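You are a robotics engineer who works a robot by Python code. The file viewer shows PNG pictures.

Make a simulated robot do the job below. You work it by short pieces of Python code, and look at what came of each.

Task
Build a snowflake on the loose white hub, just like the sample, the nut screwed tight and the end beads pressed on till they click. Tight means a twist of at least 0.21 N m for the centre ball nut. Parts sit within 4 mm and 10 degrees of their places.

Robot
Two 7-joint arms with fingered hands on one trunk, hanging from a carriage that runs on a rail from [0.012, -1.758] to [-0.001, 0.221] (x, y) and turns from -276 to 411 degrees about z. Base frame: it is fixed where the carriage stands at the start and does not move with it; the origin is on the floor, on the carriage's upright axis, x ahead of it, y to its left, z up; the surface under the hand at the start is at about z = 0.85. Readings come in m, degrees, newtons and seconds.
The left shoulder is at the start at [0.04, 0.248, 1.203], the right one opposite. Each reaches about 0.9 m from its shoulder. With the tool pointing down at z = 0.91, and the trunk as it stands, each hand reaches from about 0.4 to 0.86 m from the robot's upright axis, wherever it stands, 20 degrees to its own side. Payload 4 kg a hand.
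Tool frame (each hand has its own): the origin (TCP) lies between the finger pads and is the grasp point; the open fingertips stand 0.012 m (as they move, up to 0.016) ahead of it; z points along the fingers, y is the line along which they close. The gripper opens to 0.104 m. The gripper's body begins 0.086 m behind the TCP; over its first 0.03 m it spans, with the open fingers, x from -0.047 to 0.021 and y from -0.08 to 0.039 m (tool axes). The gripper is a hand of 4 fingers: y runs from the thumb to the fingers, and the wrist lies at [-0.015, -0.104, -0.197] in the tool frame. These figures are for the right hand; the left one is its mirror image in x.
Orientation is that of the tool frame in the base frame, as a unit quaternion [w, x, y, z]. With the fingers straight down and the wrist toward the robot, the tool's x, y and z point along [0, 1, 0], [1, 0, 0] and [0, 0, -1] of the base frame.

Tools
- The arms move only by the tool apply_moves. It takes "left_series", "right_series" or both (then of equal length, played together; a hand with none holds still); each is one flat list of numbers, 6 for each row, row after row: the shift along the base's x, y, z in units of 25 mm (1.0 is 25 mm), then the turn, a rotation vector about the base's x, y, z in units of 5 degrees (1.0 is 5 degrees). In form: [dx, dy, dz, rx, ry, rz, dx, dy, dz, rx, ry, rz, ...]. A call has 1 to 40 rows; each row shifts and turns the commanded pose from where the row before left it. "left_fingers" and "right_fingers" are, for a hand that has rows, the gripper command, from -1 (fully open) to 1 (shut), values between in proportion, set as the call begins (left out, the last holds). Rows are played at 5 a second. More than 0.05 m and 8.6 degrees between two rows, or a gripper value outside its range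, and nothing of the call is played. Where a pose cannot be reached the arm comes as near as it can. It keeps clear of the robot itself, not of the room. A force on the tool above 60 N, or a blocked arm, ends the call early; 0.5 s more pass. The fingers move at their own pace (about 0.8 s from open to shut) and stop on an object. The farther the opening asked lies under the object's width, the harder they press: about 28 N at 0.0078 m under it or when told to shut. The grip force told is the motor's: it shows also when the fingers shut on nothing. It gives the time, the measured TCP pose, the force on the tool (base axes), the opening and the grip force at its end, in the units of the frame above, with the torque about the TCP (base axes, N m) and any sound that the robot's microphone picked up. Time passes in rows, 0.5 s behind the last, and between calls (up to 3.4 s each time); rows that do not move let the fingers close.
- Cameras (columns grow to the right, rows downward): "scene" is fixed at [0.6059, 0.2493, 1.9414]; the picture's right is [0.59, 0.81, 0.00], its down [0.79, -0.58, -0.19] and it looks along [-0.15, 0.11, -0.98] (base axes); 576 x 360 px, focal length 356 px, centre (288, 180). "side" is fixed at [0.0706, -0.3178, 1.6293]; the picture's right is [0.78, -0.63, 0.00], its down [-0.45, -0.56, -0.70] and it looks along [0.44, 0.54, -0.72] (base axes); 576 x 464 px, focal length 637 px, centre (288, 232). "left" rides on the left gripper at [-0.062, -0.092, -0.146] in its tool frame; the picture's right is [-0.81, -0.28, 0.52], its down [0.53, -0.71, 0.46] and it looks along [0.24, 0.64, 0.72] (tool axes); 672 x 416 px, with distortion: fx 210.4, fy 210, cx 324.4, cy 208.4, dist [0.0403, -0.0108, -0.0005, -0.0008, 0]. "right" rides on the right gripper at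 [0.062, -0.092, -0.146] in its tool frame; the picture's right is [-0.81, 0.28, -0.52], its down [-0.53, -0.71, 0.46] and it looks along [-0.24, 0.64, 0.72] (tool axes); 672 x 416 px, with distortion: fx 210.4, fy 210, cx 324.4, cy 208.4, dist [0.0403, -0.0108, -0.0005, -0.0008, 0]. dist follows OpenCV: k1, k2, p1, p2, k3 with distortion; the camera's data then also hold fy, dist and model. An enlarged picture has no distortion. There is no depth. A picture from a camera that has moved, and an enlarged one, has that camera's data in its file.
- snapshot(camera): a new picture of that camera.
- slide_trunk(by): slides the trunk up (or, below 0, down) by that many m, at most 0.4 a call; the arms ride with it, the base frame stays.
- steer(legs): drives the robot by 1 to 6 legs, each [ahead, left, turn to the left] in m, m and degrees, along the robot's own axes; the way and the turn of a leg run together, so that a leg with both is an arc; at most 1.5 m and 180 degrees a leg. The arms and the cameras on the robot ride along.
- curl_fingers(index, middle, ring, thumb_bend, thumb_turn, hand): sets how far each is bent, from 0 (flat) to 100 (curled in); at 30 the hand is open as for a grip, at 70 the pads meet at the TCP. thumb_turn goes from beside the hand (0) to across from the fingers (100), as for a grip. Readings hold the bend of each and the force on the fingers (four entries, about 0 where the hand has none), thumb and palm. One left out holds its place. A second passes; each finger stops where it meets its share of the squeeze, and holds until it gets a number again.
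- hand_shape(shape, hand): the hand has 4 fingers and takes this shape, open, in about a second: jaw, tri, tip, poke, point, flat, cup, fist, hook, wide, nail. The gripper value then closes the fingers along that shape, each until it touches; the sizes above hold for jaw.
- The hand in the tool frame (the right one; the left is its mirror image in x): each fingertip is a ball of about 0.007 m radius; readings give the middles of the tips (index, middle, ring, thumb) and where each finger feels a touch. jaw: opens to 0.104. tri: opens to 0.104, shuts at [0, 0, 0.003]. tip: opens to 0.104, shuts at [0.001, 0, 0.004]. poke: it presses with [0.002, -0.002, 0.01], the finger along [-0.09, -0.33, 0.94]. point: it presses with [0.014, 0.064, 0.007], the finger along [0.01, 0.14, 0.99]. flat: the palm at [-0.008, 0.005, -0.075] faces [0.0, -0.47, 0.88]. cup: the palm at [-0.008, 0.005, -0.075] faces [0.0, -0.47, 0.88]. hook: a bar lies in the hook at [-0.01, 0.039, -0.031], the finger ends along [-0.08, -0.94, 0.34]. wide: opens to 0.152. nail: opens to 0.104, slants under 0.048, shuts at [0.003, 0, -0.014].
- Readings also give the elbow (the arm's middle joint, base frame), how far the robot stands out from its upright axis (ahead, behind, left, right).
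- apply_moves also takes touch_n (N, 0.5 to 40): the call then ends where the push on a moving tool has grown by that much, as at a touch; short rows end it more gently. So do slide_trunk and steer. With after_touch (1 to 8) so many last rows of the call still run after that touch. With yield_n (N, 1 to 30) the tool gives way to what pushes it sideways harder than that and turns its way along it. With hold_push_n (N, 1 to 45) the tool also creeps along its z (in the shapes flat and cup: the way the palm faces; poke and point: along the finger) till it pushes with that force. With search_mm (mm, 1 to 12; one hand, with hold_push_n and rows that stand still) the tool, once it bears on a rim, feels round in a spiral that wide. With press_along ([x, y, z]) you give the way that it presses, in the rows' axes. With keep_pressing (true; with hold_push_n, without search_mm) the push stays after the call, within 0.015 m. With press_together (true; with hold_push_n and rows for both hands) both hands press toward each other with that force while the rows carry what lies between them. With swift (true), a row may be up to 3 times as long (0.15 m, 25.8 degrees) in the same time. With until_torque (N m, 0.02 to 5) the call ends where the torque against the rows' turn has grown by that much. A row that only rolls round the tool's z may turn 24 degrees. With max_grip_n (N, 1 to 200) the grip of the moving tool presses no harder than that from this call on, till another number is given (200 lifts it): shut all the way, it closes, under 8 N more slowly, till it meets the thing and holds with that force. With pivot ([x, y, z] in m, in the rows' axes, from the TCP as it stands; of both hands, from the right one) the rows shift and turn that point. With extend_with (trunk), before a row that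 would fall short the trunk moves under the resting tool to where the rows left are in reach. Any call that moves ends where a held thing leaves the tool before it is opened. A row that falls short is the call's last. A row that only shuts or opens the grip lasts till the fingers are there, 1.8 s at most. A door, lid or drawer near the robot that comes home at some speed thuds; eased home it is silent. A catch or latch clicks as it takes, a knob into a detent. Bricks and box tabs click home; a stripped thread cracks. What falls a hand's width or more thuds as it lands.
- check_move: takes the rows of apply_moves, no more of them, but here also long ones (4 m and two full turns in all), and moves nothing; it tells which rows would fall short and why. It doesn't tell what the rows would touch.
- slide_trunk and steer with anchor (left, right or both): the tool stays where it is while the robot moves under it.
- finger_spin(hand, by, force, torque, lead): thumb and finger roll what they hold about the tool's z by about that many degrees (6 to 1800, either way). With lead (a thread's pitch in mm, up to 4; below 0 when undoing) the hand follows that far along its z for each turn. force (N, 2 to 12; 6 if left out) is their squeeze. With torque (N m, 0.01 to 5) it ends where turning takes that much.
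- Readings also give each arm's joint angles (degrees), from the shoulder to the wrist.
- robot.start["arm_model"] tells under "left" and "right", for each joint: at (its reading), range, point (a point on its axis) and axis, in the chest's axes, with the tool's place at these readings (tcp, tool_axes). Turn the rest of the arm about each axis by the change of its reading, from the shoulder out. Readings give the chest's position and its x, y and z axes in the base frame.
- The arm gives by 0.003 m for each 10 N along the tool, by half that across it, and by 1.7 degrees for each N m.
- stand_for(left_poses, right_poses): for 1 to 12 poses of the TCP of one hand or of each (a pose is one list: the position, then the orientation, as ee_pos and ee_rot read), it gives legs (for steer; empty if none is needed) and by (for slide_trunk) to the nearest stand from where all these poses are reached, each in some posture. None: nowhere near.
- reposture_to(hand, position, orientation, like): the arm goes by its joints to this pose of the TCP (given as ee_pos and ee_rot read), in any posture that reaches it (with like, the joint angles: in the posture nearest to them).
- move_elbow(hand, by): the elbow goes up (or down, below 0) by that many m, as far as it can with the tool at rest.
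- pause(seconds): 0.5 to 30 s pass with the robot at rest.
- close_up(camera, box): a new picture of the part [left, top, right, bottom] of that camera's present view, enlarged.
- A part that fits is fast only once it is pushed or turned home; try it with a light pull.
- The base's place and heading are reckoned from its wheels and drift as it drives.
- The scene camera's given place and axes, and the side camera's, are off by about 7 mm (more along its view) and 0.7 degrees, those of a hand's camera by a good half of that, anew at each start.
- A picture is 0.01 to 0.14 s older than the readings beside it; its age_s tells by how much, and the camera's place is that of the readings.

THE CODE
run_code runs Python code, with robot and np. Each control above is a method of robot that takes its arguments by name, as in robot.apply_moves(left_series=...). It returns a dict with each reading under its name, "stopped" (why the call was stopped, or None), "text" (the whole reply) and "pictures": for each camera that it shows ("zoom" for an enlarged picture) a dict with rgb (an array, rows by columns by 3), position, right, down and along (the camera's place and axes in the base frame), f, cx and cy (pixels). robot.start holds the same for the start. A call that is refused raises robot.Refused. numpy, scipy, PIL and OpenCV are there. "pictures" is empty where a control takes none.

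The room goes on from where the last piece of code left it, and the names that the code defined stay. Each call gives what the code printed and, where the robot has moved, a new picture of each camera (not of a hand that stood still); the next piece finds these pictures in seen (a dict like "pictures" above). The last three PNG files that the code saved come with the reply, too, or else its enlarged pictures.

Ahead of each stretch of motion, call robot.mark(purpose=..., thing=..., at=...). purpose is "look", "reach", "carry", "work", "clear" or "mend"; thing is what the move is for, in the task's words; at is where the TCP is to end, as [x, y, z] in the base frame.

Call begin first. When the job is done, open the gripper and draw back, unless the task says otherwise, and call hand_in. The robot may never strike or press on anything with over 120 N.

Request:
begin()

```text
The code runs in /workdir/runs/start0.
t: 0.0
left_ee_pos: [0.3767, 0.4889, 1.0787]
left_ee_rot: [0.0, 0.707, 0.707, -0.001]
left_force: [0.1, -0.6, -0.1]
left_moment: [0.0, -0.03, -0.01]
left_width: 0.1034
left_gripper_force: 0.0
left_shape: jaw
left_bend: [30.0, 30.0, 30.0, 30.0, 97.0]
left_finger forces: [0.0, 0.1, 0.1, 0.0, 0.0, 0.0]
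left_fingertips: [[-0.0062, 0.0585, 0.0026], [0.0103, 0.0591, 0.0041], [0.028, 0.0604, -0.0001], [-0.0002, -0.0594, 0.0015]]
left_joint angles: [-21.9, 57.3, 54.9, 127.9, 72.3, -93.7, 9.7]
left_elbow: [-0.0011, 0.5351, 1.0527]
right_ee_pos: [0.6352, 0.0396, 1.18]
right_ee_rot: [0.0, 0.708, 0.707, 0.0]
right_force: [-0.5, 0.8, 0.4]
right_moment: [0.01, -0.03, -0.02]
right_width: 0.1037
right_gripper_force: 0.1
right_shape: jaw
right_bend: [30.0, 30.0, 30.0, 30.0, 97.0]
right_finger forces: [0.0, 0.0, 0.0, 0.1, 0.1, 0.0]
right_fingertips: [[0.0059, 0.0576, 0.0029], [-0.0107, 0.0587, 0.0036], [-0.0278, 0.0588, -0.0003], [0.0, -0.0593, 0.0016]]
right_joint angles: [106.9, 8.8, -85.9, 70.2, -109.0, 84.2, -118.3]
right_elbow: [0.3526, -0.269, 1.2981]
trunk travel left (down, up): [-0.325, 0.438]
robot x, y, heading: [0.0018, 0.0018, -0.1]
stands out: [0.711, 0.094, 0.606, 0.338]
chest position: [0.0001, 0.0004, 1.2037]
chest axes: [[1.0, 0.0, 0.0], [0.0, 1.0, 0.0], [0.0, 0.0, 1.0]]
at 0 s; pictures: scene, right, left, side
```

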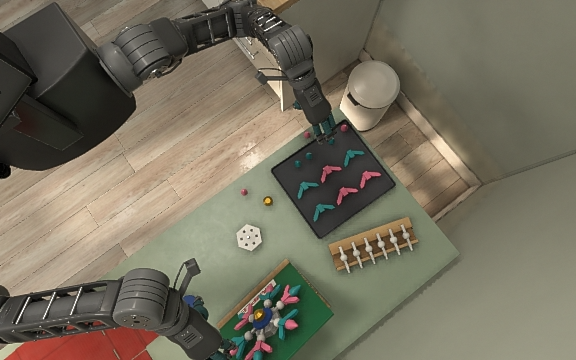

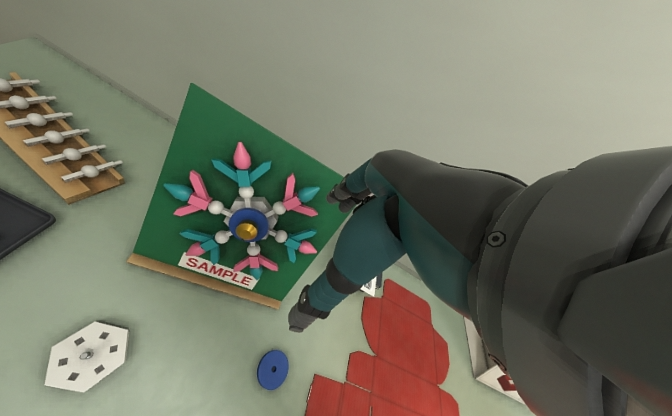

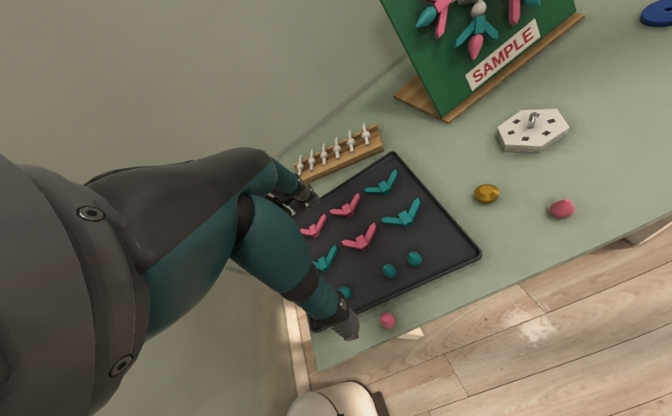

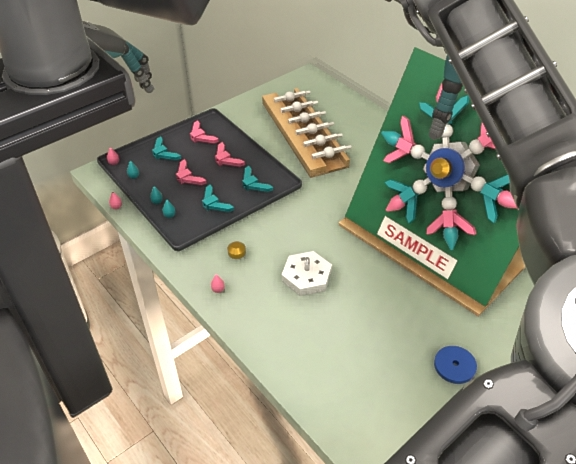

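```python
import numpy as np, cv2
from PIL import Image
print(robot.start.keys())
print(robot.start['pictures'].keys())
for k,v in robot.start['pictures'].items():
    print(k,{a:(b if a!='rgb' else b.shape) for a,b in v.items()})
print(robot.start['arm_model'])
Z={}
def cu(cam,box,name=None):
    r=robot.close_up(camera=cam,box=box)
    p=r['pictures']['zoom']
    if name:
        Z[name]=p
        Image.fromarray(p['rgb']).save(name+'.png')
    return p
p=cu('right',[150,120,330,300],'s1')
print({a:(b if a!='rgb' else b.shape) for a,b in p.items()})
p=cu('side',[370,80,530,260],'s2')
p=cu('side',[265,235,345,305],'hub1')
```

```text
dict_keys(['stopped', 'text', 't', 'left_ee_pos', 'left_ee_rot', 'left_force', 'left_moment', 'left_width', 'left_gripper_force', 'left_shape', 'left_bend', 'left_finger forces', 'left_fingertips', 'left_joint angles', 'left_elbow', 'right_ee_pos', 'right_ee_rot', 'right_force', 'right_moment', 'right_width', 'right_gripper_force', 'right_shape', 'right_bend', 'right_finger forces', 'right_fingertips', 'right_joint angles', 'right_elbow', 'trunk travel left (down, up)', 'robot x, y, heading', 'stands out', 'chest position', 'chest axes', 'pictures', 'arm_model'])
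dict_keys(['scene', 'right', 'left', 'side'])
scene {'position': array([0.6059, 0.2493, 1.9414]), 'right': array([0.5893, 0.8079, 0.    ]), 'down': array([ 0.7929, -0.5784, -0.1918]), 'along': array([-0.155 ,  0.1131, -0.9814]), 'f': 356.1, 'cx': 288.0, 'cy': 180.0, 'age_s': 0.13, 'rgb': (360, 576, 3)}
right {'position': array([0.5427, 0.1027, 1.3288]), 'right': array([ 0.2719, -0.8118,  0.5168]), 'down': array([-0.7146, -0.53  , -0.4566]), 'along': array([ 0.6446, -0.2451, -0.7241]), 'f': 210.4, 'cx': 324.4, 'cy': 208.4, 'fy': 210.0, 'dist': array([ 0.0403, -0.0108, -0.0005, -0.0008,  0.    ]), 'model': 'radial', 'age_s': 0.04, 'rgb': (416, 672, 3)}
left {'position': array([0.2833, 0.4264, 1.2232]), 'right': array([-0.2758, -0.8102, -0.5171]), 'down': array([-0.7142,  0.5328, -0.4539]), 'along': array([ 0.6433,  0.2441, -0.7257]), 'f': 210.4, 'cx': 324.4, 'cy': 208.4, 'fy': 210.0, 'dist': array([ 0.0403, -0.0108, -0.0005, -0.0008,  0.    ]), 'model': 'radial', 'age_s': 0.027, 'rgb': (416, 672, 3)}
side {'position': array([ 0.0706, -0.3178,  1.6293]), 'right': array([ 0.7762, -0.6305,  0.    ]), 'down': array([-0.4531, -0.5578, -0.6954]), 'along': array([ 0.4385,  0.5398, -0.7186]), 'f': 637.4, 'cx': 288.0, 'cy': 232.0, 'age_s': 0.085, 'rgb': (464, 576, 3)}
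{'left': {'at': [-21.88, 57.34, 54.92, 127.9, 72.33, -93.67, 9.71], 'range': [[-66.0, 170.0], [-23.0, 147.0], [-147.0, 147.0], [2.0, 144.0], [-164.0, 164.0], [-115.0, 115.0], [-172.0, 172.0]], 'point': [[0.04, 0.1765, 0.0], [0.04, 0.2483, 0.0], [0.0204, 0.3302, -0.0487], [-0.001, 0.535, -0.1494], [0.0931, 0.5448, -0.0812], [0.2717, 0.5045, 0.0726], [0.3048, 0.5045, 0.0286]], 'axis': [[0.0, -1.0, 0.0], [0.928, 0.0, -0.3727], [0.2011, -0.8419, 0.5008], [0.5792, -0.3101, -0.7539], [-0.747, 0.1686, -0.6431], [-0.1353, -0.9856, -0.1012], [-0.6018, 0.0006, 0.7987]], 'slides': [False, False, False, False, False, False, False], 'tcp': [0.3761, 0.4894, -0.1247], 'tool_axes': [[0.0007, 1.0, -0.0003], [1.0, -0.0007, -0.0001], [-0.0001, -0.0003, -1.0]]}, 'right': {'at': [106.92, 8.83, -85.91, 70.21, -109.0, 84.19, -118.34], 'range': [[-66.0, 170.0], [-23.0, 147.0], [-147.0, 147.0], [2.0, 144.0], [-164.0, 164.0], [-115.0, 115.0], [-172.0, 172.0]], 'point': [[0.04, -0.1765, 0.0], [0.04, -0.2483, 0.0], [0.132, -0.2632, 0.028], [0.3506, -0.2678, 0.0968], [0.426, -0.184, 0.1268], [0.5308, 0.0253, 0.1754], [0.5639, 0.0253, 0.1315]], 'axis': [[0.0, -1.0, 0.0], [0.291, 0.0, -0.9567], [0.9454, -0.1535, 0.2875], [-0.3007, -0.0704, 0.9511], [0.4384, 0.8755, 0.2034], [-0.703, 0.475, -0.5293], [0.6016, 0.0, -0.7988]], 'slides': [False, False, False, False, False, False, False], 'tcp': [0.6352, 0.0403, -0.0219], 'tool_axes': [[0.0003, 1.0, 0.0002], [1.0, -0.0003, -0.0003], [-0.0003, 0.0002, -1.0]]}}
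{'position': array([0.5427, 0.1027, 1.3288]), 'right': array([ 0.2719, -0.8118,  0.5168]), 'down': array([-0.7146, -0.53  , -0.4566]), 'along': array([ 0.6446, -0.2451, -0.7241]), 'f': 488.6, 'cx': 527.3, 'cy': 204.1, 'age_s': 0.04, 'rgb': (416, 672, 3)}
at 0 s; pictures: s1.png, s2.png, hub1.png
```

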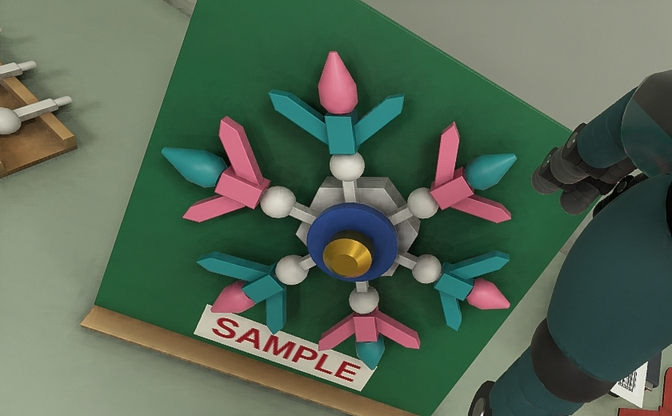

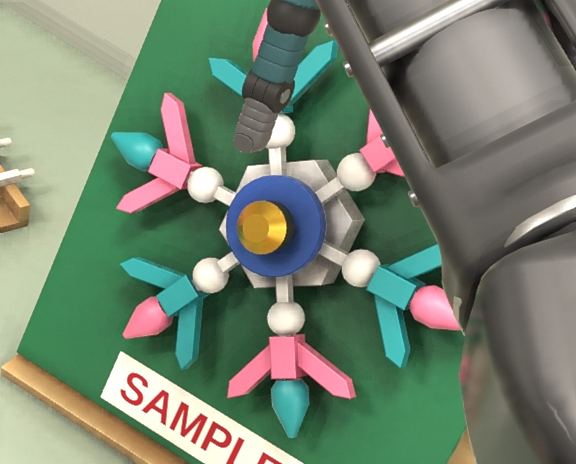

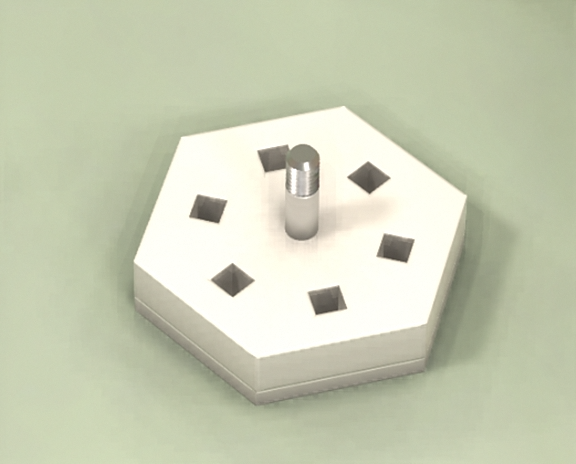

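```python
p=cu('side',[255,80,365,180],'rack1')
p=cu('side',[90,100,310,260],'tray1')
p=cu('right',[0,70,130,205],'rack2')
```

```text
at 0 s; pictures: rack1.png, tray1.png, rack2.png
```

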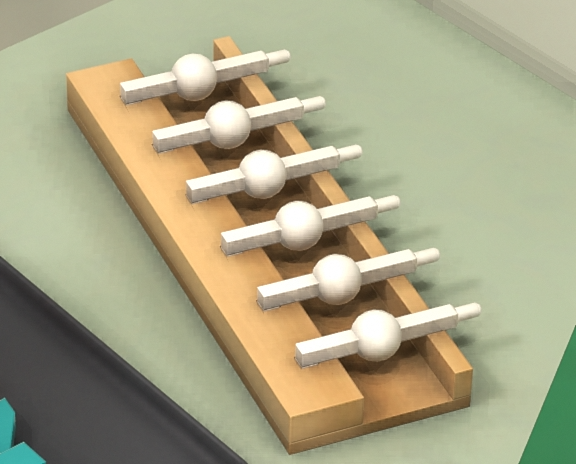

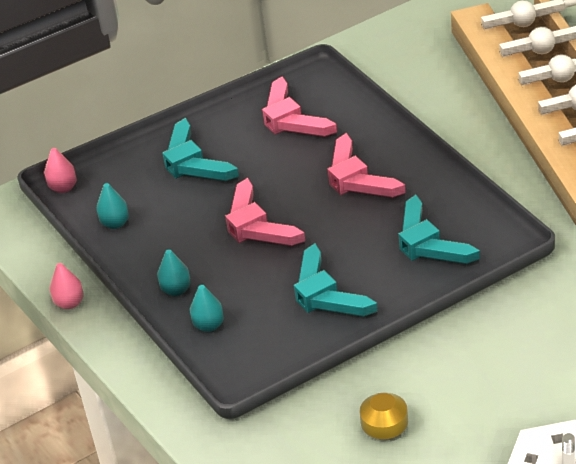

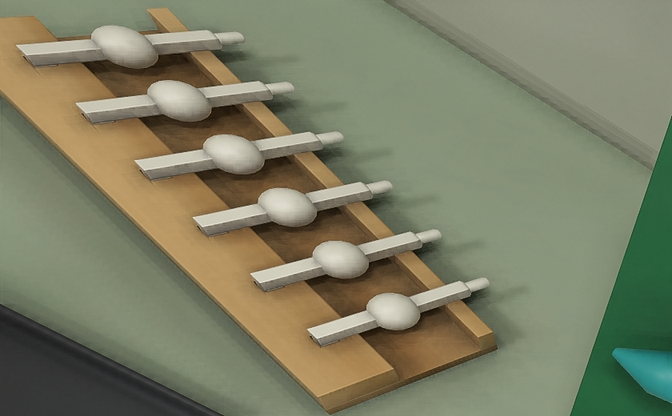

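```python
p=cu('scene',[325,212,421,282],'rack3')
p=cu('scene',[265,115,405,245],'tray2')
p=cu('scene',[210,180,306,260],'hub2')
```

```text
at 0 s; pictures: rack3.png, tray2.png, hub2.png
```

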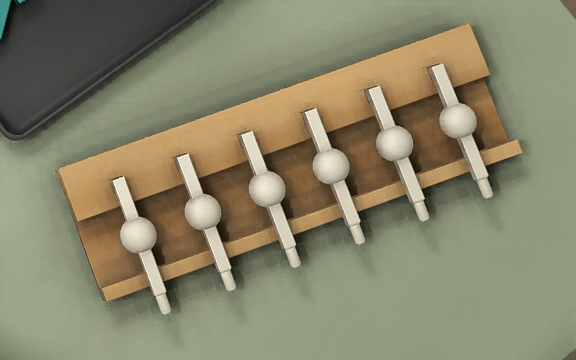

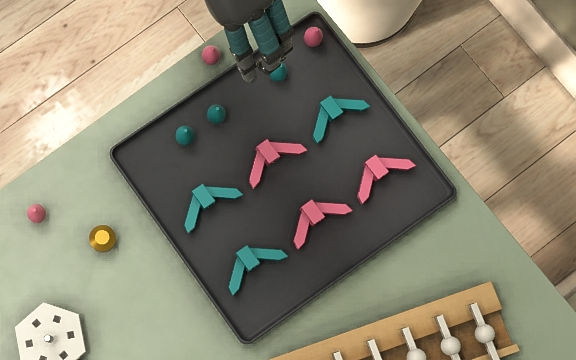

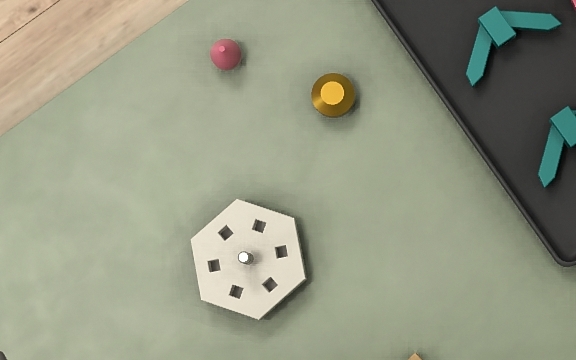

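```python
p=cu('side',[305,125,361,175],'a1')
p=cu('side',[195,160,280,220],'a2')
p=cu('side',[405,130,495,220],'a3')
```

```text
at 0 s; pictures: a1.png, a2.png, a3.png
```

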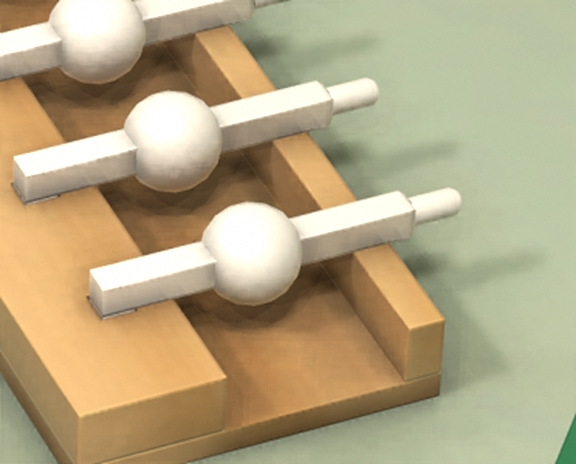

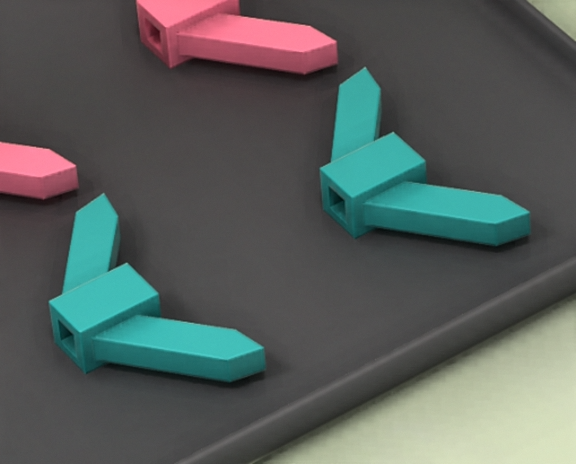

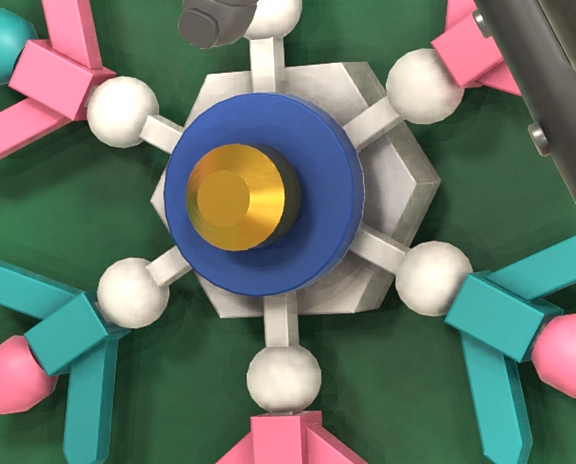

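```python
p=cu('right',[50,140,130,195],'a4')
p=cu('right',[205,185,295,265],'a5')
p=cu('left',[285,115,395,185],'a6')
```

```text
at 0 s; pictures: a4.png, a5.png, a6.png
```

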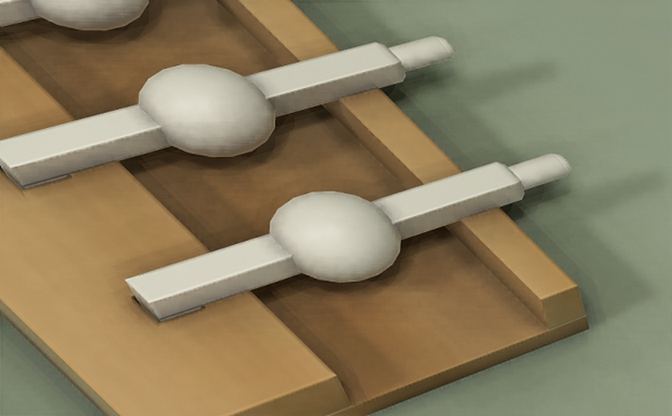

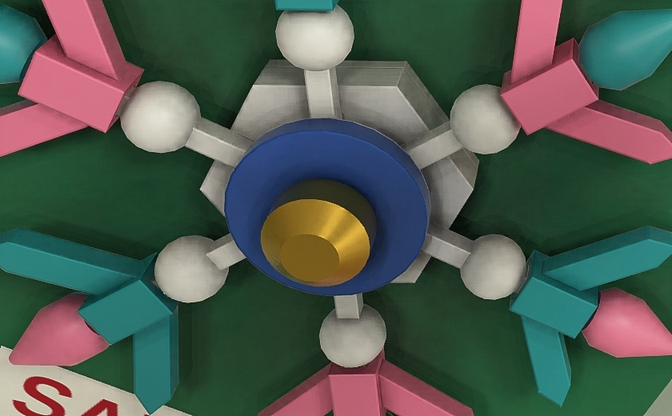

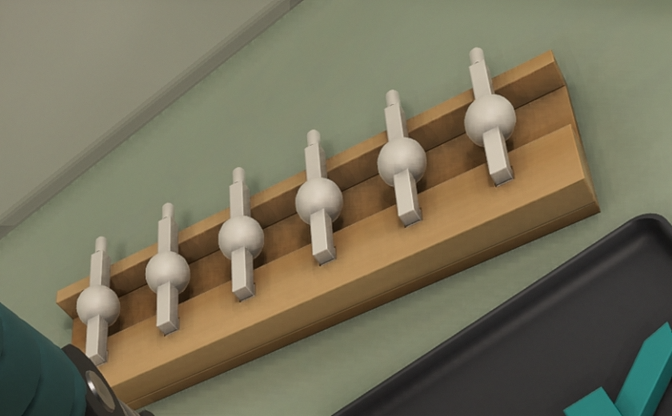

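```python
p=cu('left',[400,0,540,90],'a7')
p=cu('side',[200,230,270,300],'a8')
p=cu('side',[420,335,490,395],'a9')
```

```text
at 0 s; pictures: a7.png, a8.png, a9.png
```

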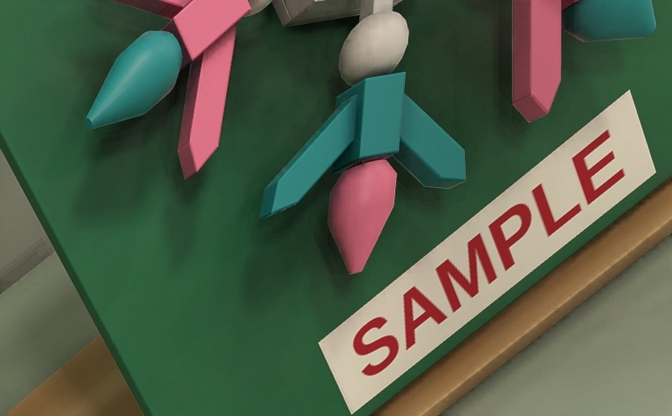

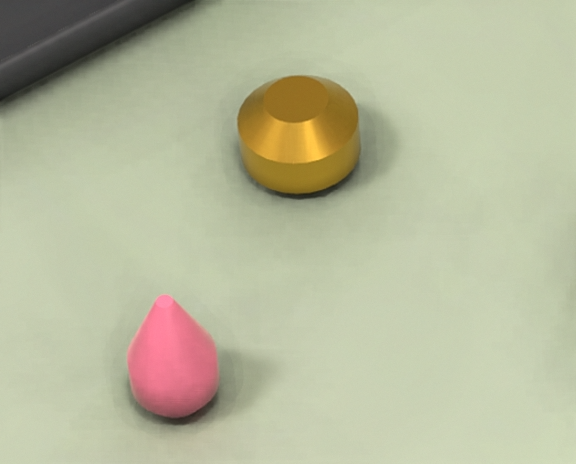

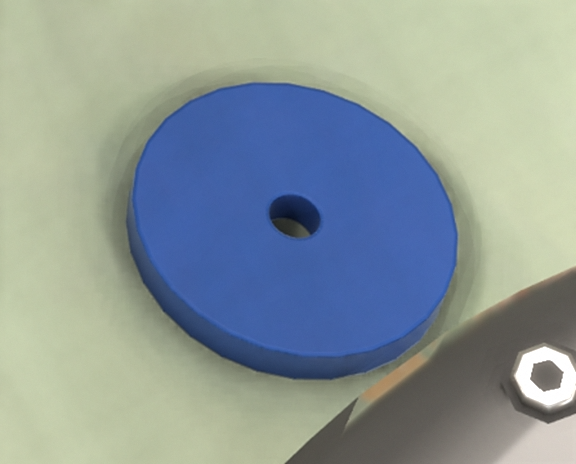

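```python
import time, os
p=cu('right',[270,160,400,345],'f1')
p=cu('left',[250,160,380,345],'f2')
p=cu('side',[80,15,170,105],'f3')
print([m for m in dir(robot) if not m.startswith('_')])
print(os.cpu_count())
```

```text
['Refused', 'start']
2
at 0 s; pictures: f1.png, f2.png, f3.png
```

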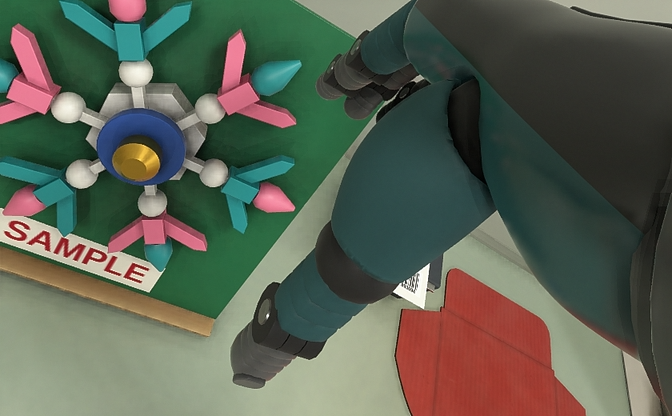

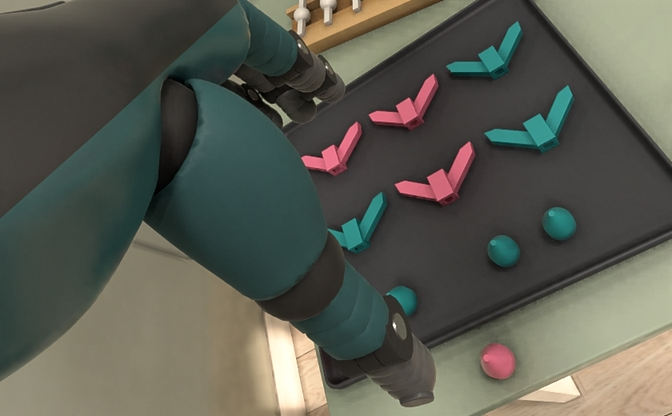

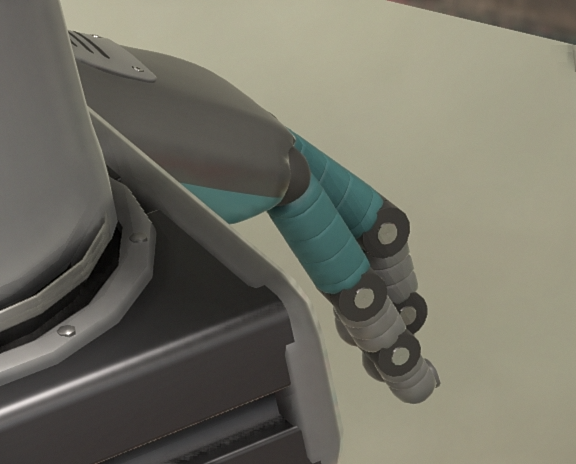

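```python
lib = r'''
import numpy as np, cv2
from PIL import Image
from scipy.spatial.transform import Rotation as Rot
from scipy.optimize import least_squares
from scipy.ndimage import map_coordinates, gaussian_filter
CORR={k:np.zeros(6) for k in ['scene','side','left','right']}  # camera-frame shift (m), rotvec (rad)
def unit(v):
    v=np.asarray(v,float); return v/np.linalg.norm(v)
def q2R(q): return Rot.from_quat([q[1],q[2],q[3],q[0]]).as_matrix()
def R2q(R):
    q=Rot.from_matrix(R).as_quat(); return [float(q[3]),float(q[0]),float(q[1]),float(q[2])]
def Rz(d): return Rot.from_euler('z',d,degrees=True).as_matrix()
def Ry(d): return Rot.from_euler('y',d,degrees=True).as_matrix()
def Rx(d): return Rot.from_euler('x',d,degrees=True).as_matrix()
def campose(v,corr=None):
    if '_R' not in v:
        R=np.stack([v['right'],v['down'],v['along']],1).astype(float)
        U,S,Vt=np.linalg.svd(R); v['_R']=U@Vt
    R=v['_R']; c=(CORR if corr is None else corr)[v['cam']]
    p=np.asarray(v['position'])+R@c[:3]
    R=R@Rot.from_rotvec(c[3:6]).as_matrix()
    if 'dp' in v: p=p+v['dp']
    return p,R
def proj(v,P,corr=None):
    p,R=campose(v,corr)
    X=(np.asarray(P,float)-p)@R
    x=X[...,0]/X[...,2]; y=X[...,1]/X[...,2]
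    if v.get('dist') is not None:
        k1,k2,p1,p2,k3=v['dist']; r2=x*x+y*y; s=1+k1*r2+k2*r2*r2+k3*r2**3
        x,y=x*s+2*p1*x*y+p2*(r2+2*x*x), y*s+p1*(r2+2*y*y)+2*p2*x*y
    return np.stack([v['f']*x+v['cx'],v.get('fy',v['f'])*y+v['cy']],-1)
def ray(v,uv,corr=None):
    p,R=campose(v,corr); uv=np.asarray(uv,float)
    x=(uv[...,0]-v['cx'])/v['f']; y=(uv[...,1]-v['cy'])/v.get('fy',v['f'])
    if v.get('dist') is not None:
        k1,k2,p1,p2,k3=v['dist']; x0,y0=x.copy(),y.copy()
        for i in range(20):
            r2=x*x+y*y; s=1+k1*r2+k2*r2*r2+k3*r2**3
            x,y=(x0-2*p1*x*y-p2*(r2+2*x*x))/s,(y0-p1*(r2+2*y*y)-2*p2*x*y)/s
    d=np.stack([x,y,np.ones_like(x)],-1)@R.T
    return p,d/np.linalg.norm(d,axis=-1,keepdims=True)
def onz(v,uv,z,corr=None):
    p,d=ray(v,uv,corr); t=(z-p[2])/d[...,2]
    return p+d*t[...,None] if np.ndim(t) else p+d*t
def tri(obs,corr=None):
    A=np.zeros((3,3)); b=np.zeros(3); L=[]
    for v,uv in obs:
        p,d=ray(v,uv,corr); M=np.eye(3)-np.outer(d,d); A+=M; b+=M@p; L.append((p,M))
    X=np.linalg.solve(A,b)
    return X,[float(np.linalg.norm(M@(X-p))) for p,M in L]
'''
open('lib.py','w').write(lib); exec(lib)
np.set_printoptions(precision=4,suppress=True,linewidth=160)
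FULL={k:dict(v,cam=k) for k,v in robot.start['pictures'].items()}
def cu(cam,box,name=None,save=True):
    r=robot.close_up(camera=cam,box=[int(round(b)) for b in box])
    p=dict(r['pictures']['zoom']); p['cam']=cam
    if name:
        Z[name]=p
        if save: Image.fromarray(p['rgb']).save(name+'.png')
    return p
p=cu('scene',[201,207,297,267],'hub_sc')
p=cu('left',[477,95,589,165],'hub_l')
p=cu('right',[30,315,142,400],'hub_r')
p=cu('side',[259,233,355,310],'hub_si',False)
for k in ['hub_sc','hub_l','hub_r','hub_si']:
    print(k,Z[k]['f'],Z[k]['cx'],Z[k]['cy'],Z[k]['position'],Z[k]['along'])
```

```text
hub_sc 2136.7 522.0 -162.0 [0.6059 0.2493 1.9414] [-0.155   0.1131 -0.9814]
hub_l 1268.0 -885.0 668.1 [0.2833 0.4264 1.2232] [ 0.6433  0.2441 -0.7257]
hub_r 1053.1 1487.9 -515.9 [0.5427 0.1027 1.3288] [ 0.6446 -0.2451 -0.7241]
hub_si 3824.5 174.0 -5.0 [ 0.0706 -0.3178  1.6293] [ 0.4385  0.5398 -0.7186]
at 0 s; pictures: hub_sc.png, hub_l.png, hub_r.png
```

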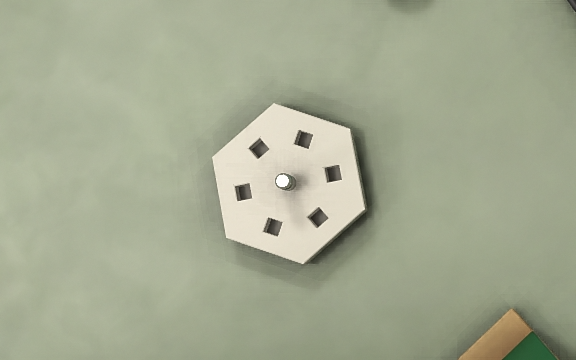

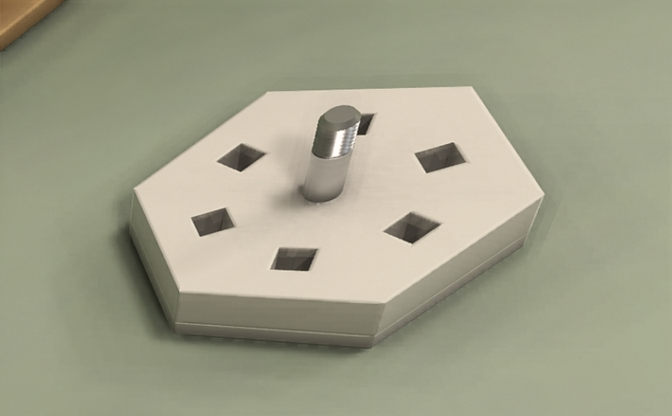

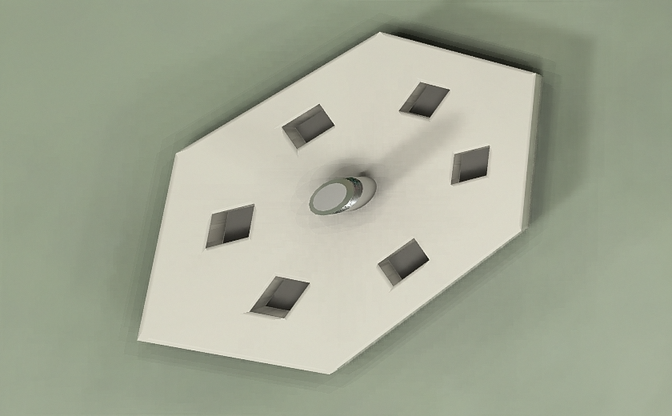

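```python
Image.fromarray(Z['hub_si']['rgb']).save('hub_si.png')
for k,pts in {'hub_sc':[(274,103),(350,127),(365,209),(303,264),(226,238),(212,157)],
              'hub_l':[(269,92),(472,87),(544,195),(386,302),(180,293),(135,189)],
              'hub_r':[(381,32),(536,73),(524,230),(330,374),(138,340),(176,154)]}.items():
    print(k); print(onz(Z[k],np.array(pts,float),0.866))
p=cu('scene',[325,212,421,282],'rack_sc',False)
p=cu('side',[255,80,365,180],'rack_si',False)
p=cu('right',[0,70,130,205],'rack_r',False)
p=cu('left',[285,115,395,185],'rack_l',False)
p=cu('side',[420,150,576,464],'far1')
p=cu('right',[290,260,560,416],'far2')
```

```text
hub_sc
[[0.4721 0.1932 0.866 ]
 [0.5043 0.2171 0.866 ]
 [0.5417 0.1998 0.866 ]
 [0.5455 0.1596 0.866 ]
 [0.5127 0.1361 0.866 ]
 [0.4759 0.153  0.866 ]]
hub_l
[[0.5419 0.1611 0.866 ]
 [0.5086 0.1372 0.866 ]
 [0.4711 0.1543 0.866 ]
 [0.4672 0.1947 0.866 ]
 [0.5002 0.2195 0.866 ]
 [0.5378 0.2022 0.866 ]]
hub_r
[[0.5387 0.2049 0.866 ]
 [0.5425 0.1642 0.866 ]
 [0.5091 0.14   0.866 ]
 [0.4715 0.1577 0.866 ]
 [0.4677 0.1987 0.866 ]
 [0.5012 0.2224 0.866 ]]
at 0 s; pictures: hub_si.png, far1.png, far2.png
```

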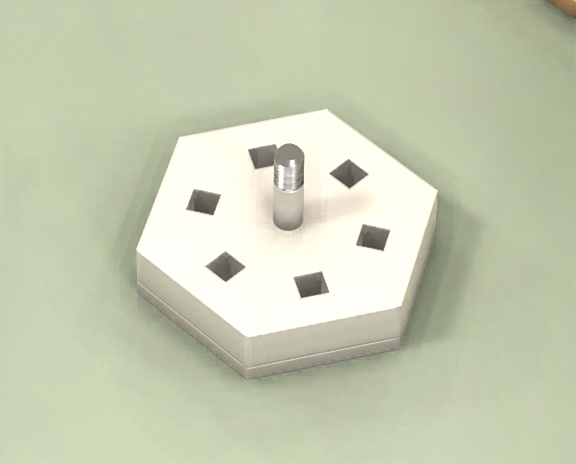

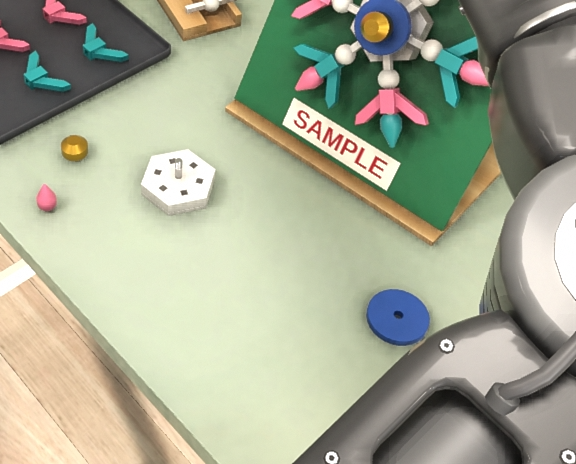

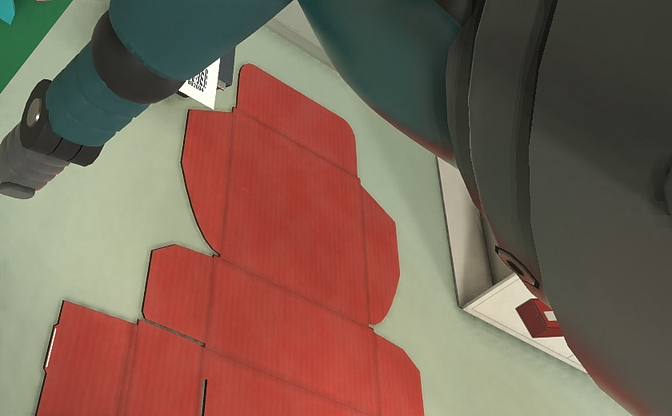

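```python
lib2 = r'''
# ---------- primitives: each gives samples(campos)->(P,T) and inside(X,margin) ----------
def segs2samp(A,B,n,trim=0.12):
    A=np.asarray(A,float).reshape(-1,3);B=np.asarray(B,float).reshape(-1,3)
    t=np.linspace(trim,1-trim,n)[None,:,None]
    P=A[:,None]+(B-A)[:,None]*t
    T=np.repeat(((B-A)/np.linalg.norm(B-A,axis=1,keepdims=True))[:,None],n,1)
    return P.reshape(-1,3),T.reshape(-1,3)
class Lines:
    def __init__(s,A,B,R=np.eye(3),p=np.zeros(3),n=5,trim=0.15):
        s.A=np.asarray(A,float)@R.T+p; s.B=np.asarray(B,float)@R.T+p; s.n=n; s.trim=trim
    def samples(s,c): return segs2samp(s.A,s.B,s.n,s.trim)
    def inside(s,X,m): return np.zeros(X.shape[:-1],bool)
def Loop(pts,R=np.eye(3),p=np.zeros(3),n=5,trim=0.15):
    pts=np.asarray(pts,float); return Lines(pts,np.roll(pts,-1,0),R,p,n,trim)
class Prism:
    def __init__(s,poly,z0,z1,R=np.eye(3),p=np.zeros(3),n=8,edges='tbv'):
        poly=np.asarray(poly,float)
        if np.sum(poly[:,0]*np.roll(poly[:,1],-1)-poly[:,1]*np.roll(poly[:,0],-1))<0: poly=poly[::-1]
        s.poly,s.z0,s.z1,s.R,s.p,s.n,s.edges=poly,z0,z1,R,np.asarray(p,float),n,edges
    def samples(s,c):
        k=len(s.poly); top=np.c_[s.poly,np.full(k,s.z1)]; bot=np.c_[s.poly,np.full(k,s.z0)]
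        Ps=[np.zeros((0,3))];Ts=[np.zeros((0,3))]
        if 't' in s.edges: P,T=segs2samp(top,np.roll(top,-1,0),s.n);Ps.append(P);Ts.append(T)
        if 'b' in s.edges: P,T=segs2samp(bot,np.roll(bot,-1,0),s.n);Ps.append(P);Ts.append(T)
        if 'v' in s.edges: P,T=segs2samp(top,bot,max(2,s.n//2),0.2);Ps.append(P);Ts.append(T)
        return np.vstack(Ps)@s.R.T+s.p,np.vstack(Ts)@s.R.T
    def inside(s,X,m):
        L=(X-s.p)@s.R; ok=(L[...,2]>s.z0+m)&(L[...,2]<s.z1-m)
        for a,b in zip(s.poly,np.roll(s.poly,-1,0)):
            e=unit(b-a); ok&=((L[...,0]-a[0])*(-e[1])+(L[...,1]-a[1])*e[0])>m
        return ok
def Box(x0,x1,y0,y1,z0,z1,R=np.eye(3),p=np.zeros(3),n=8,edges='tbv'):
    return Prism([(x0,y0),(x1,y0),(x1,y1),(x0,y1)],z0,z1,R,p,n,edges)
class Sphere:
    def __init__(s,c,r,n=24): s.c=np.asarray(c,float);s.r=r;s.n=n
    def samples(s,c):
        d=s.c-c; D=np.linalg.norm(d); d=d/D; a=unit(np.cross(d,[0.31,0.2,0.07])); b=np.cross(d,a)
        th=np.arange(s.n)*2*np.pi/s.n; rr=s.r*np.sqrt(1-(s.r/D)**2); cc=s.c-d*s.r**2/D
        return cc+rr*(np.outer(np.cos(th),a)+np.outer(np.sin(th),b)), -np.outer(np.sin(th),a)+np.outer(np.cos(th),b)
    def inside(s,X,m): return np.linalg.norm(X-s.c,axis=-1)<s.r-m
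class Rev:
    # profile [(r,h)...] rising h along local z; circles: indices drawn as rings; sil: draw the outline
    def __init__(s,prof,R=np.eye(3),p=np.zeros(3),circles=(),n=24,ns=3,sil=True,solid=True):
        s.prof=np.asarray(prof,float);s.R=R;s.p=np.asarray(p,float);s.circles=circles;s.n=n;s.ns=ns;s.sil=sil;s.solid=solid
    def samples(s,c):
        cl=(c-s.p)@s.R; Ps=[];Ts=[]
        ph=np.arctan2(cl[1],cl[0]); rho=np.hypot(cl[0],cl[1])
        th=ph+(np.arange(s.n)+.5)*2*np.pi/s.n
        for i in s.circles:
            r,h=s.prof[i]
            Ps.append(np.c_[r*np.cos(th),r*np.sin(th),np.full(s.n,h)]);Ts.append(np.c_[-np.sin(th),np.cos(th),np.zeros(s.n)])
        if s.sil:
            for (r0,h0),(r1,h1) in zip(s.prof[:-1],s.prof[1:]):
                nr,nz=(h1-h0),-(r1-r0)
                if abs(nr)<1e-9: cs=2
                else: cs=(nr*r0-nz*(cl[2]-h0))/(nr*rho+1e-12)
                for sg in (1,-1):
                    a=ph+sg*np.arccos(np.clip(cs,-1,1))
                    A=[r0*np.cos(a),r0*np.sin(a),h0];B=[r1*np.cos(a),r1*np.sin(a),h1]
                    P,T=segs2samp(A,B,s.ns,0.5/s.ns)
                    if abs(cs)>=1: T=T*0
                    Ps.append(P);Ts.append(T)
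        return np.vstack(Ps)@s.R.T+s.p,np.vstack(Ts)@s.R.T
    def inside(s,X,m):
        if not s.solid: return np.zeros(X.shape[:-1],bool)
        L=(X-s.p)@s.R; h=L[...,2]
        return (h>s.prof[0,1]+m)&(h<s.prof[-1,1]-m)&(np.hypot(L[...,0],L[...,1])<np.interp(h,s.prof[:,1],s.prof[:,0])-m)
class Occ:
    def __init__(s,o): s.o=o
    def samples(s,c): return np.zeros((0,3)),np.zeros((0,3))
    def inside(s,X,m): return s.o.inside(X,m)
def allsamp(prims,c):
    S=[o.samples(c) for o in prims]
    return np.vstack([a for a,b in S]),np.vstack([b for a,b in S])
STEPS=np.r_[np.linspace(0,0.006,13),np.linspace(0.007,0.03,24),np.linspace(0.032,0.07,16)]
def visible(prims,P,c,m=0.00008):
    d=c-P; d/=np.linalg.norm(d,axis=1,keepdims=True)
    X=P[:,None]+d[:,None]*STEPS[None,:,None]
    hid=np.zeros(len(P),bool)
    for o in prims: hid|=o.inside(X,m).any(1)
    return ~hid
def imgf(v):
    if '_f' not in v: v['_f']=np.stack([gaussian_filter(v['rgb'][...,i].astype(np.float32),0.7) for i in range(3)])
    return v['_f']
def findedges(v,uv,nrm,w,thr=3.0):
    F=imgf(v); s=np.arange(-w-1,w+1.01,0.5); tg=np.c_[-nrm[:,1],nrm[:,0]]
    prof=0
    for o in (-1.5,0,1.5):
        X=uv[:,None]+nrm[:,None]*s[None,:,None]+tg[:,None]*o-0.5
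        prof=prof+np.stack([map_coordinates(F[i],[X[...,1],X[...,0]],order=1,mode='nearest') for i in range(3)],-1)/3
    g=np.linalg.norm(prof[:,2:]-prof[:,:-2],axis=-1)/np.sqrt(3); ss=s[1:-1]
    pk=np.zeros_like(g,bool); pk[:,1:-1]=(g[:,1:-1]>=g[:,:-2])&(g[:,1:-1]>=g[:,2:])
    sc=np.sqrt(g)*pk*np.exp(-0.5*(ss/(0.7*w))**2)
    i=np.clip(sc.argmax(1),1,len(ss)-2); k=np.arange(len(uv))
    a,b,c=g[k,i-1],g[k,i],g[k,i+1]
    off=ss[i]+0.5*np.clip(0.5*(a-c)/np.minimum(a-2*b+c,-1e-6),-1,1)
    return off,(b>thr)&(sc.max(1)>0)
def match(v,prims,w,corr=None,thr=3.0):
    c,_=campose(v,corr); P,T=allsamp(prims,c)
    uv=proj(v,P,corr); t=proj(v,P+T*1e-4,corr)-uv; ln=np.linalg.norm(t,axis=1)
    H,W=v['rgb'].shape[:2]
    ok=(ln>1e-4*v['f']/np.linalg.norm(P-c,axis=1)*0.15)&(uv[:,0]>3)&(uv[:,0]<W-3)&(uv[:,1]>3)&(uv[:,1]<H-3)
    idx=np.where(ok)[0]
    if len(idx): idx=idx[visible(prims,P[idx],c)]
    if v.get('mask') is not None and len(idx): idx=idx[v['mask'][uv[idx,1].astype(int),uv[idx,0].astype(int)]]
    t=t[idx]/ln[idx,None]; n=np.c_[-t[:,1],t[:,0]]
    if w==0 or len(idx)==0: return idx,n,uv[idx]
    off,good=findedges(v,uv[idx],n,w,thr)
    return idx[good],n[good],(uv[idx]+n*off[:,None])[good]
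def fit(model,x0,views,free=None,ws=(8,5,3,2),prior=None,cams=(),camsig=None,verbose=True,thr=3.0,scale=None):
    # model(x,view)->prims ; x dict ; prior {name:(value,sigma)}
    x=dict(x0); free=list(x) if free is None else list(free); prior=prior or {}
    corr={k:a.copy() for k,a in CORR.items()}
    sc=np.array([(scale or {}).get(k,1.0 if k.startswith('a') else 0.001) for k in free]+[0.001,0.001,0.001,0.002,0.002,0.002]*len(cams))
    def unpack(z):
        z=z*sc; xx=dict(x); xx.update(zip(free,z[:len(free)])); cc=dict(corr)
        for i,k in enumerate(cams): cc[k]=z[len(free)+6*i:len(free)+6*i+6]
        return xx,cc
    z=np.r_[[x[k] for k in free],np.concatenate([corr[k] for k in cams]) if cams else []]/sc
    for w in ws:
        xx,cc=unpack(z); M=[match(v,model(xx,v),w*v.get('wmul',1),cc,thr) for v in views]
        def res(z,split=False):
            xx,cc=unpack(z); out=[]
            for v,(idx,n,q) in zip(views,M):
                c,_=campose(v,cc); P,T=allsamp(model(xx,v),c)
                r=((proj(v,P[idx],cc)-q)*n).sum(1)
                if not split: r=np.sign(r)*np.sqrt(np.log1p((r/(0.25*w+0.2))**2))*(0.25*w+0.2)*v.get('wt',1)
                out.append(r)
            if split: return out
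            out.append(np.array([(xx[k]-m)/s for k,(m,s) in prior.items()]))
            for k in cams: out.append(cc[k]/camsig[k])
            return np.concatenate(out)
        sol=least_squares(res,z,method='lm',max_nfev=8*(len(z)+1),diff_step=None); z=sol.x
    xx,cc=unpack(z)
    if verbose:
        print(' views:',[(v['cam'],len(r),round(float(np.median(np.abs(r))),2) if len(r) else None) for v,r in zip(views,res(z,True))])
        try: sd=np.sqrt(np.diag(np.linalg.inv(sol.jac.T@sol.jac)))*sc
        except Exception: sd=np.zeros(len(z))
        print(' ',', '.join(('%s=%.2f(%.2f)'%(k,xx[k],sd[i]) if k.startswith('a') else '%s=%.2f(%.2f)'%(k,xx[k]*1000,sd[i]*1000)) for i,k in enumerate(free)))
    return (xx,cc) if cams else xx
def overlay(v,prims,name=None,corr=None,up=2,crop=None):
    im=cv2.resize(v['rgb'],None,fx=up,fy=up,interpolation=cv2.INTER_CUBIC)
    idx,n,uv=match(v,prims,0,corr)
    for p,nn in zip(uv,n):
        t=np.array([-nn[1],nn[0]])*1.2
        a=((p-t)*up-0.5)*16;b=((p+t)*up-0.5)*16
        cv2.line(im,(int(a[0]),int(a[1])),(int(b[0]),int(b[1])),(255,0,0),1,cv2.LINE_AA,4)
    if crop is not None: im=im[crop[1]*up:crop[3]*up,crop[0]*up:crop[2]*up]
    if name: Image.fromarray(im).save(name+'.png')
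    return im
def sheet(ims,name,cols=2):
    H=max(i.shape[0] for i in ims);W=max(i.shape[1] for i in ims); rows=(len(ims)+cols-1)//cols
    S=np.zeros((H*rows,W*cols,3),np.uint8)
    for k,i in enumerate(ims): S[k//cols*H:k//cols*H+i.shape[0],k%cols*W:k%cols*W+i.shape[1]]=i
    Image.fromarray(S).save(name+'.png')
def hubprims(x,pre='h'):
    R=Rz(x['a'+pre]); p=np.array([x[pre+'x'],x[pre+'y'],x['zt']])
    rc=x['hap']/np.cos(np.pi/6); h=x['hh']
    poly=[(rc*np.cos(np.radians(30+60*i)),rc*np.sin(np.radians(30+60*i))) for i in range(6)]
    pr=[Prism(poly,0,h,R,p,n=10,edges='tb')]
    s=x['hs']/2; r=x['hr']
    for i in range(6):
        pr.append(Loop([(r-s,-s,h),(r+s,-s,h),(r+s,s,h),(r-s,s,h)],R@Rz(60*i),p,n=3,trim=0.25))
    pr.append(Occ(Rev([(0.0042,h),(0.0042,h+0.028)],R,p)))
    return pr
'''
open('lib2.py','w').write(lib2); exec(lib2)
hubv=[Z[k] for k in ['hub_sc','hub_si','hub_l','hub_r']]
print(onz(Z['hub_si'],np.array([(327,110),(437,190),(401,306),(247,336),(137,250),(179,138)],float),0.866))
X=dict(hx=0.506,hy=0.179,ah=5.0,zt=0.85,hap=0.035,hh=0.016,hs=0.008,hr=0.023)
res={}
for v,c0 in zip(hubv,[(0.5087,0.1765),None,(0.5045,0.1782),(0.5051,0.1813)]):
    if c0 is None: c0=onz(v,np.array([(327,110),(437,190),(401,306),(247,336),(137,250),(179,138)],float),0.866).mean(0)[:2]
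    x=dict(X,hx=c0[0],hy=c0[1])
    x=fit(lambda x,v:hubprims(x),x,[v],free=['hx','hy','ah','hap','hs','hr']+(['hh'] if 0 else []),ws=(8,5,3,2))
    res[v['cam']]=x
sheet([overlay(v,hubprims(res[v['cam']]),up=1) for v in hubv],'o')
```

```text
[[0.5412 0.196  0.866 ]
 [0.5451 0.1559 0.866 ]
 [0.5114 0.1322 0.866 ]
 [0.4743 0.1496 0.866 ]
 [0.4705 0.1898 0.866 ]
 [0.5037 0.2133 0.866 ]]
 views: [('scene', 152, 0.1)]
  hx=508.80(0.06), hy=176.34(0.06), ah=5.49(0.19), hap=34.92(0.06), hs=7.48(0.12), hr=22.64(0.08)
 views: [('side', 154, 0.29)]
  hx=507.67(0.04), hy=172.81(0.04), ah=5.22(0.13), hap=35.55(0.04), hs=7.43(0.08), hr=22.97(0.06)
 views: [('left', 139, 0.17)]
  hx=504.63(0.04), hy=178.18(0.03), ah=5.65(0.11), hap=35.80(0.03), hs=7.56(0.07), hr=23.17(0.05)
 views: [('right', 151, 0.18)]
  hx=505.01(0.03), hy=181.51(0.03), ah=5.18(0.09), hap=35.65(0.03), hs=7.64(0.06), hr=23.11(0.04)
at 0 s; pictures: o.png
```

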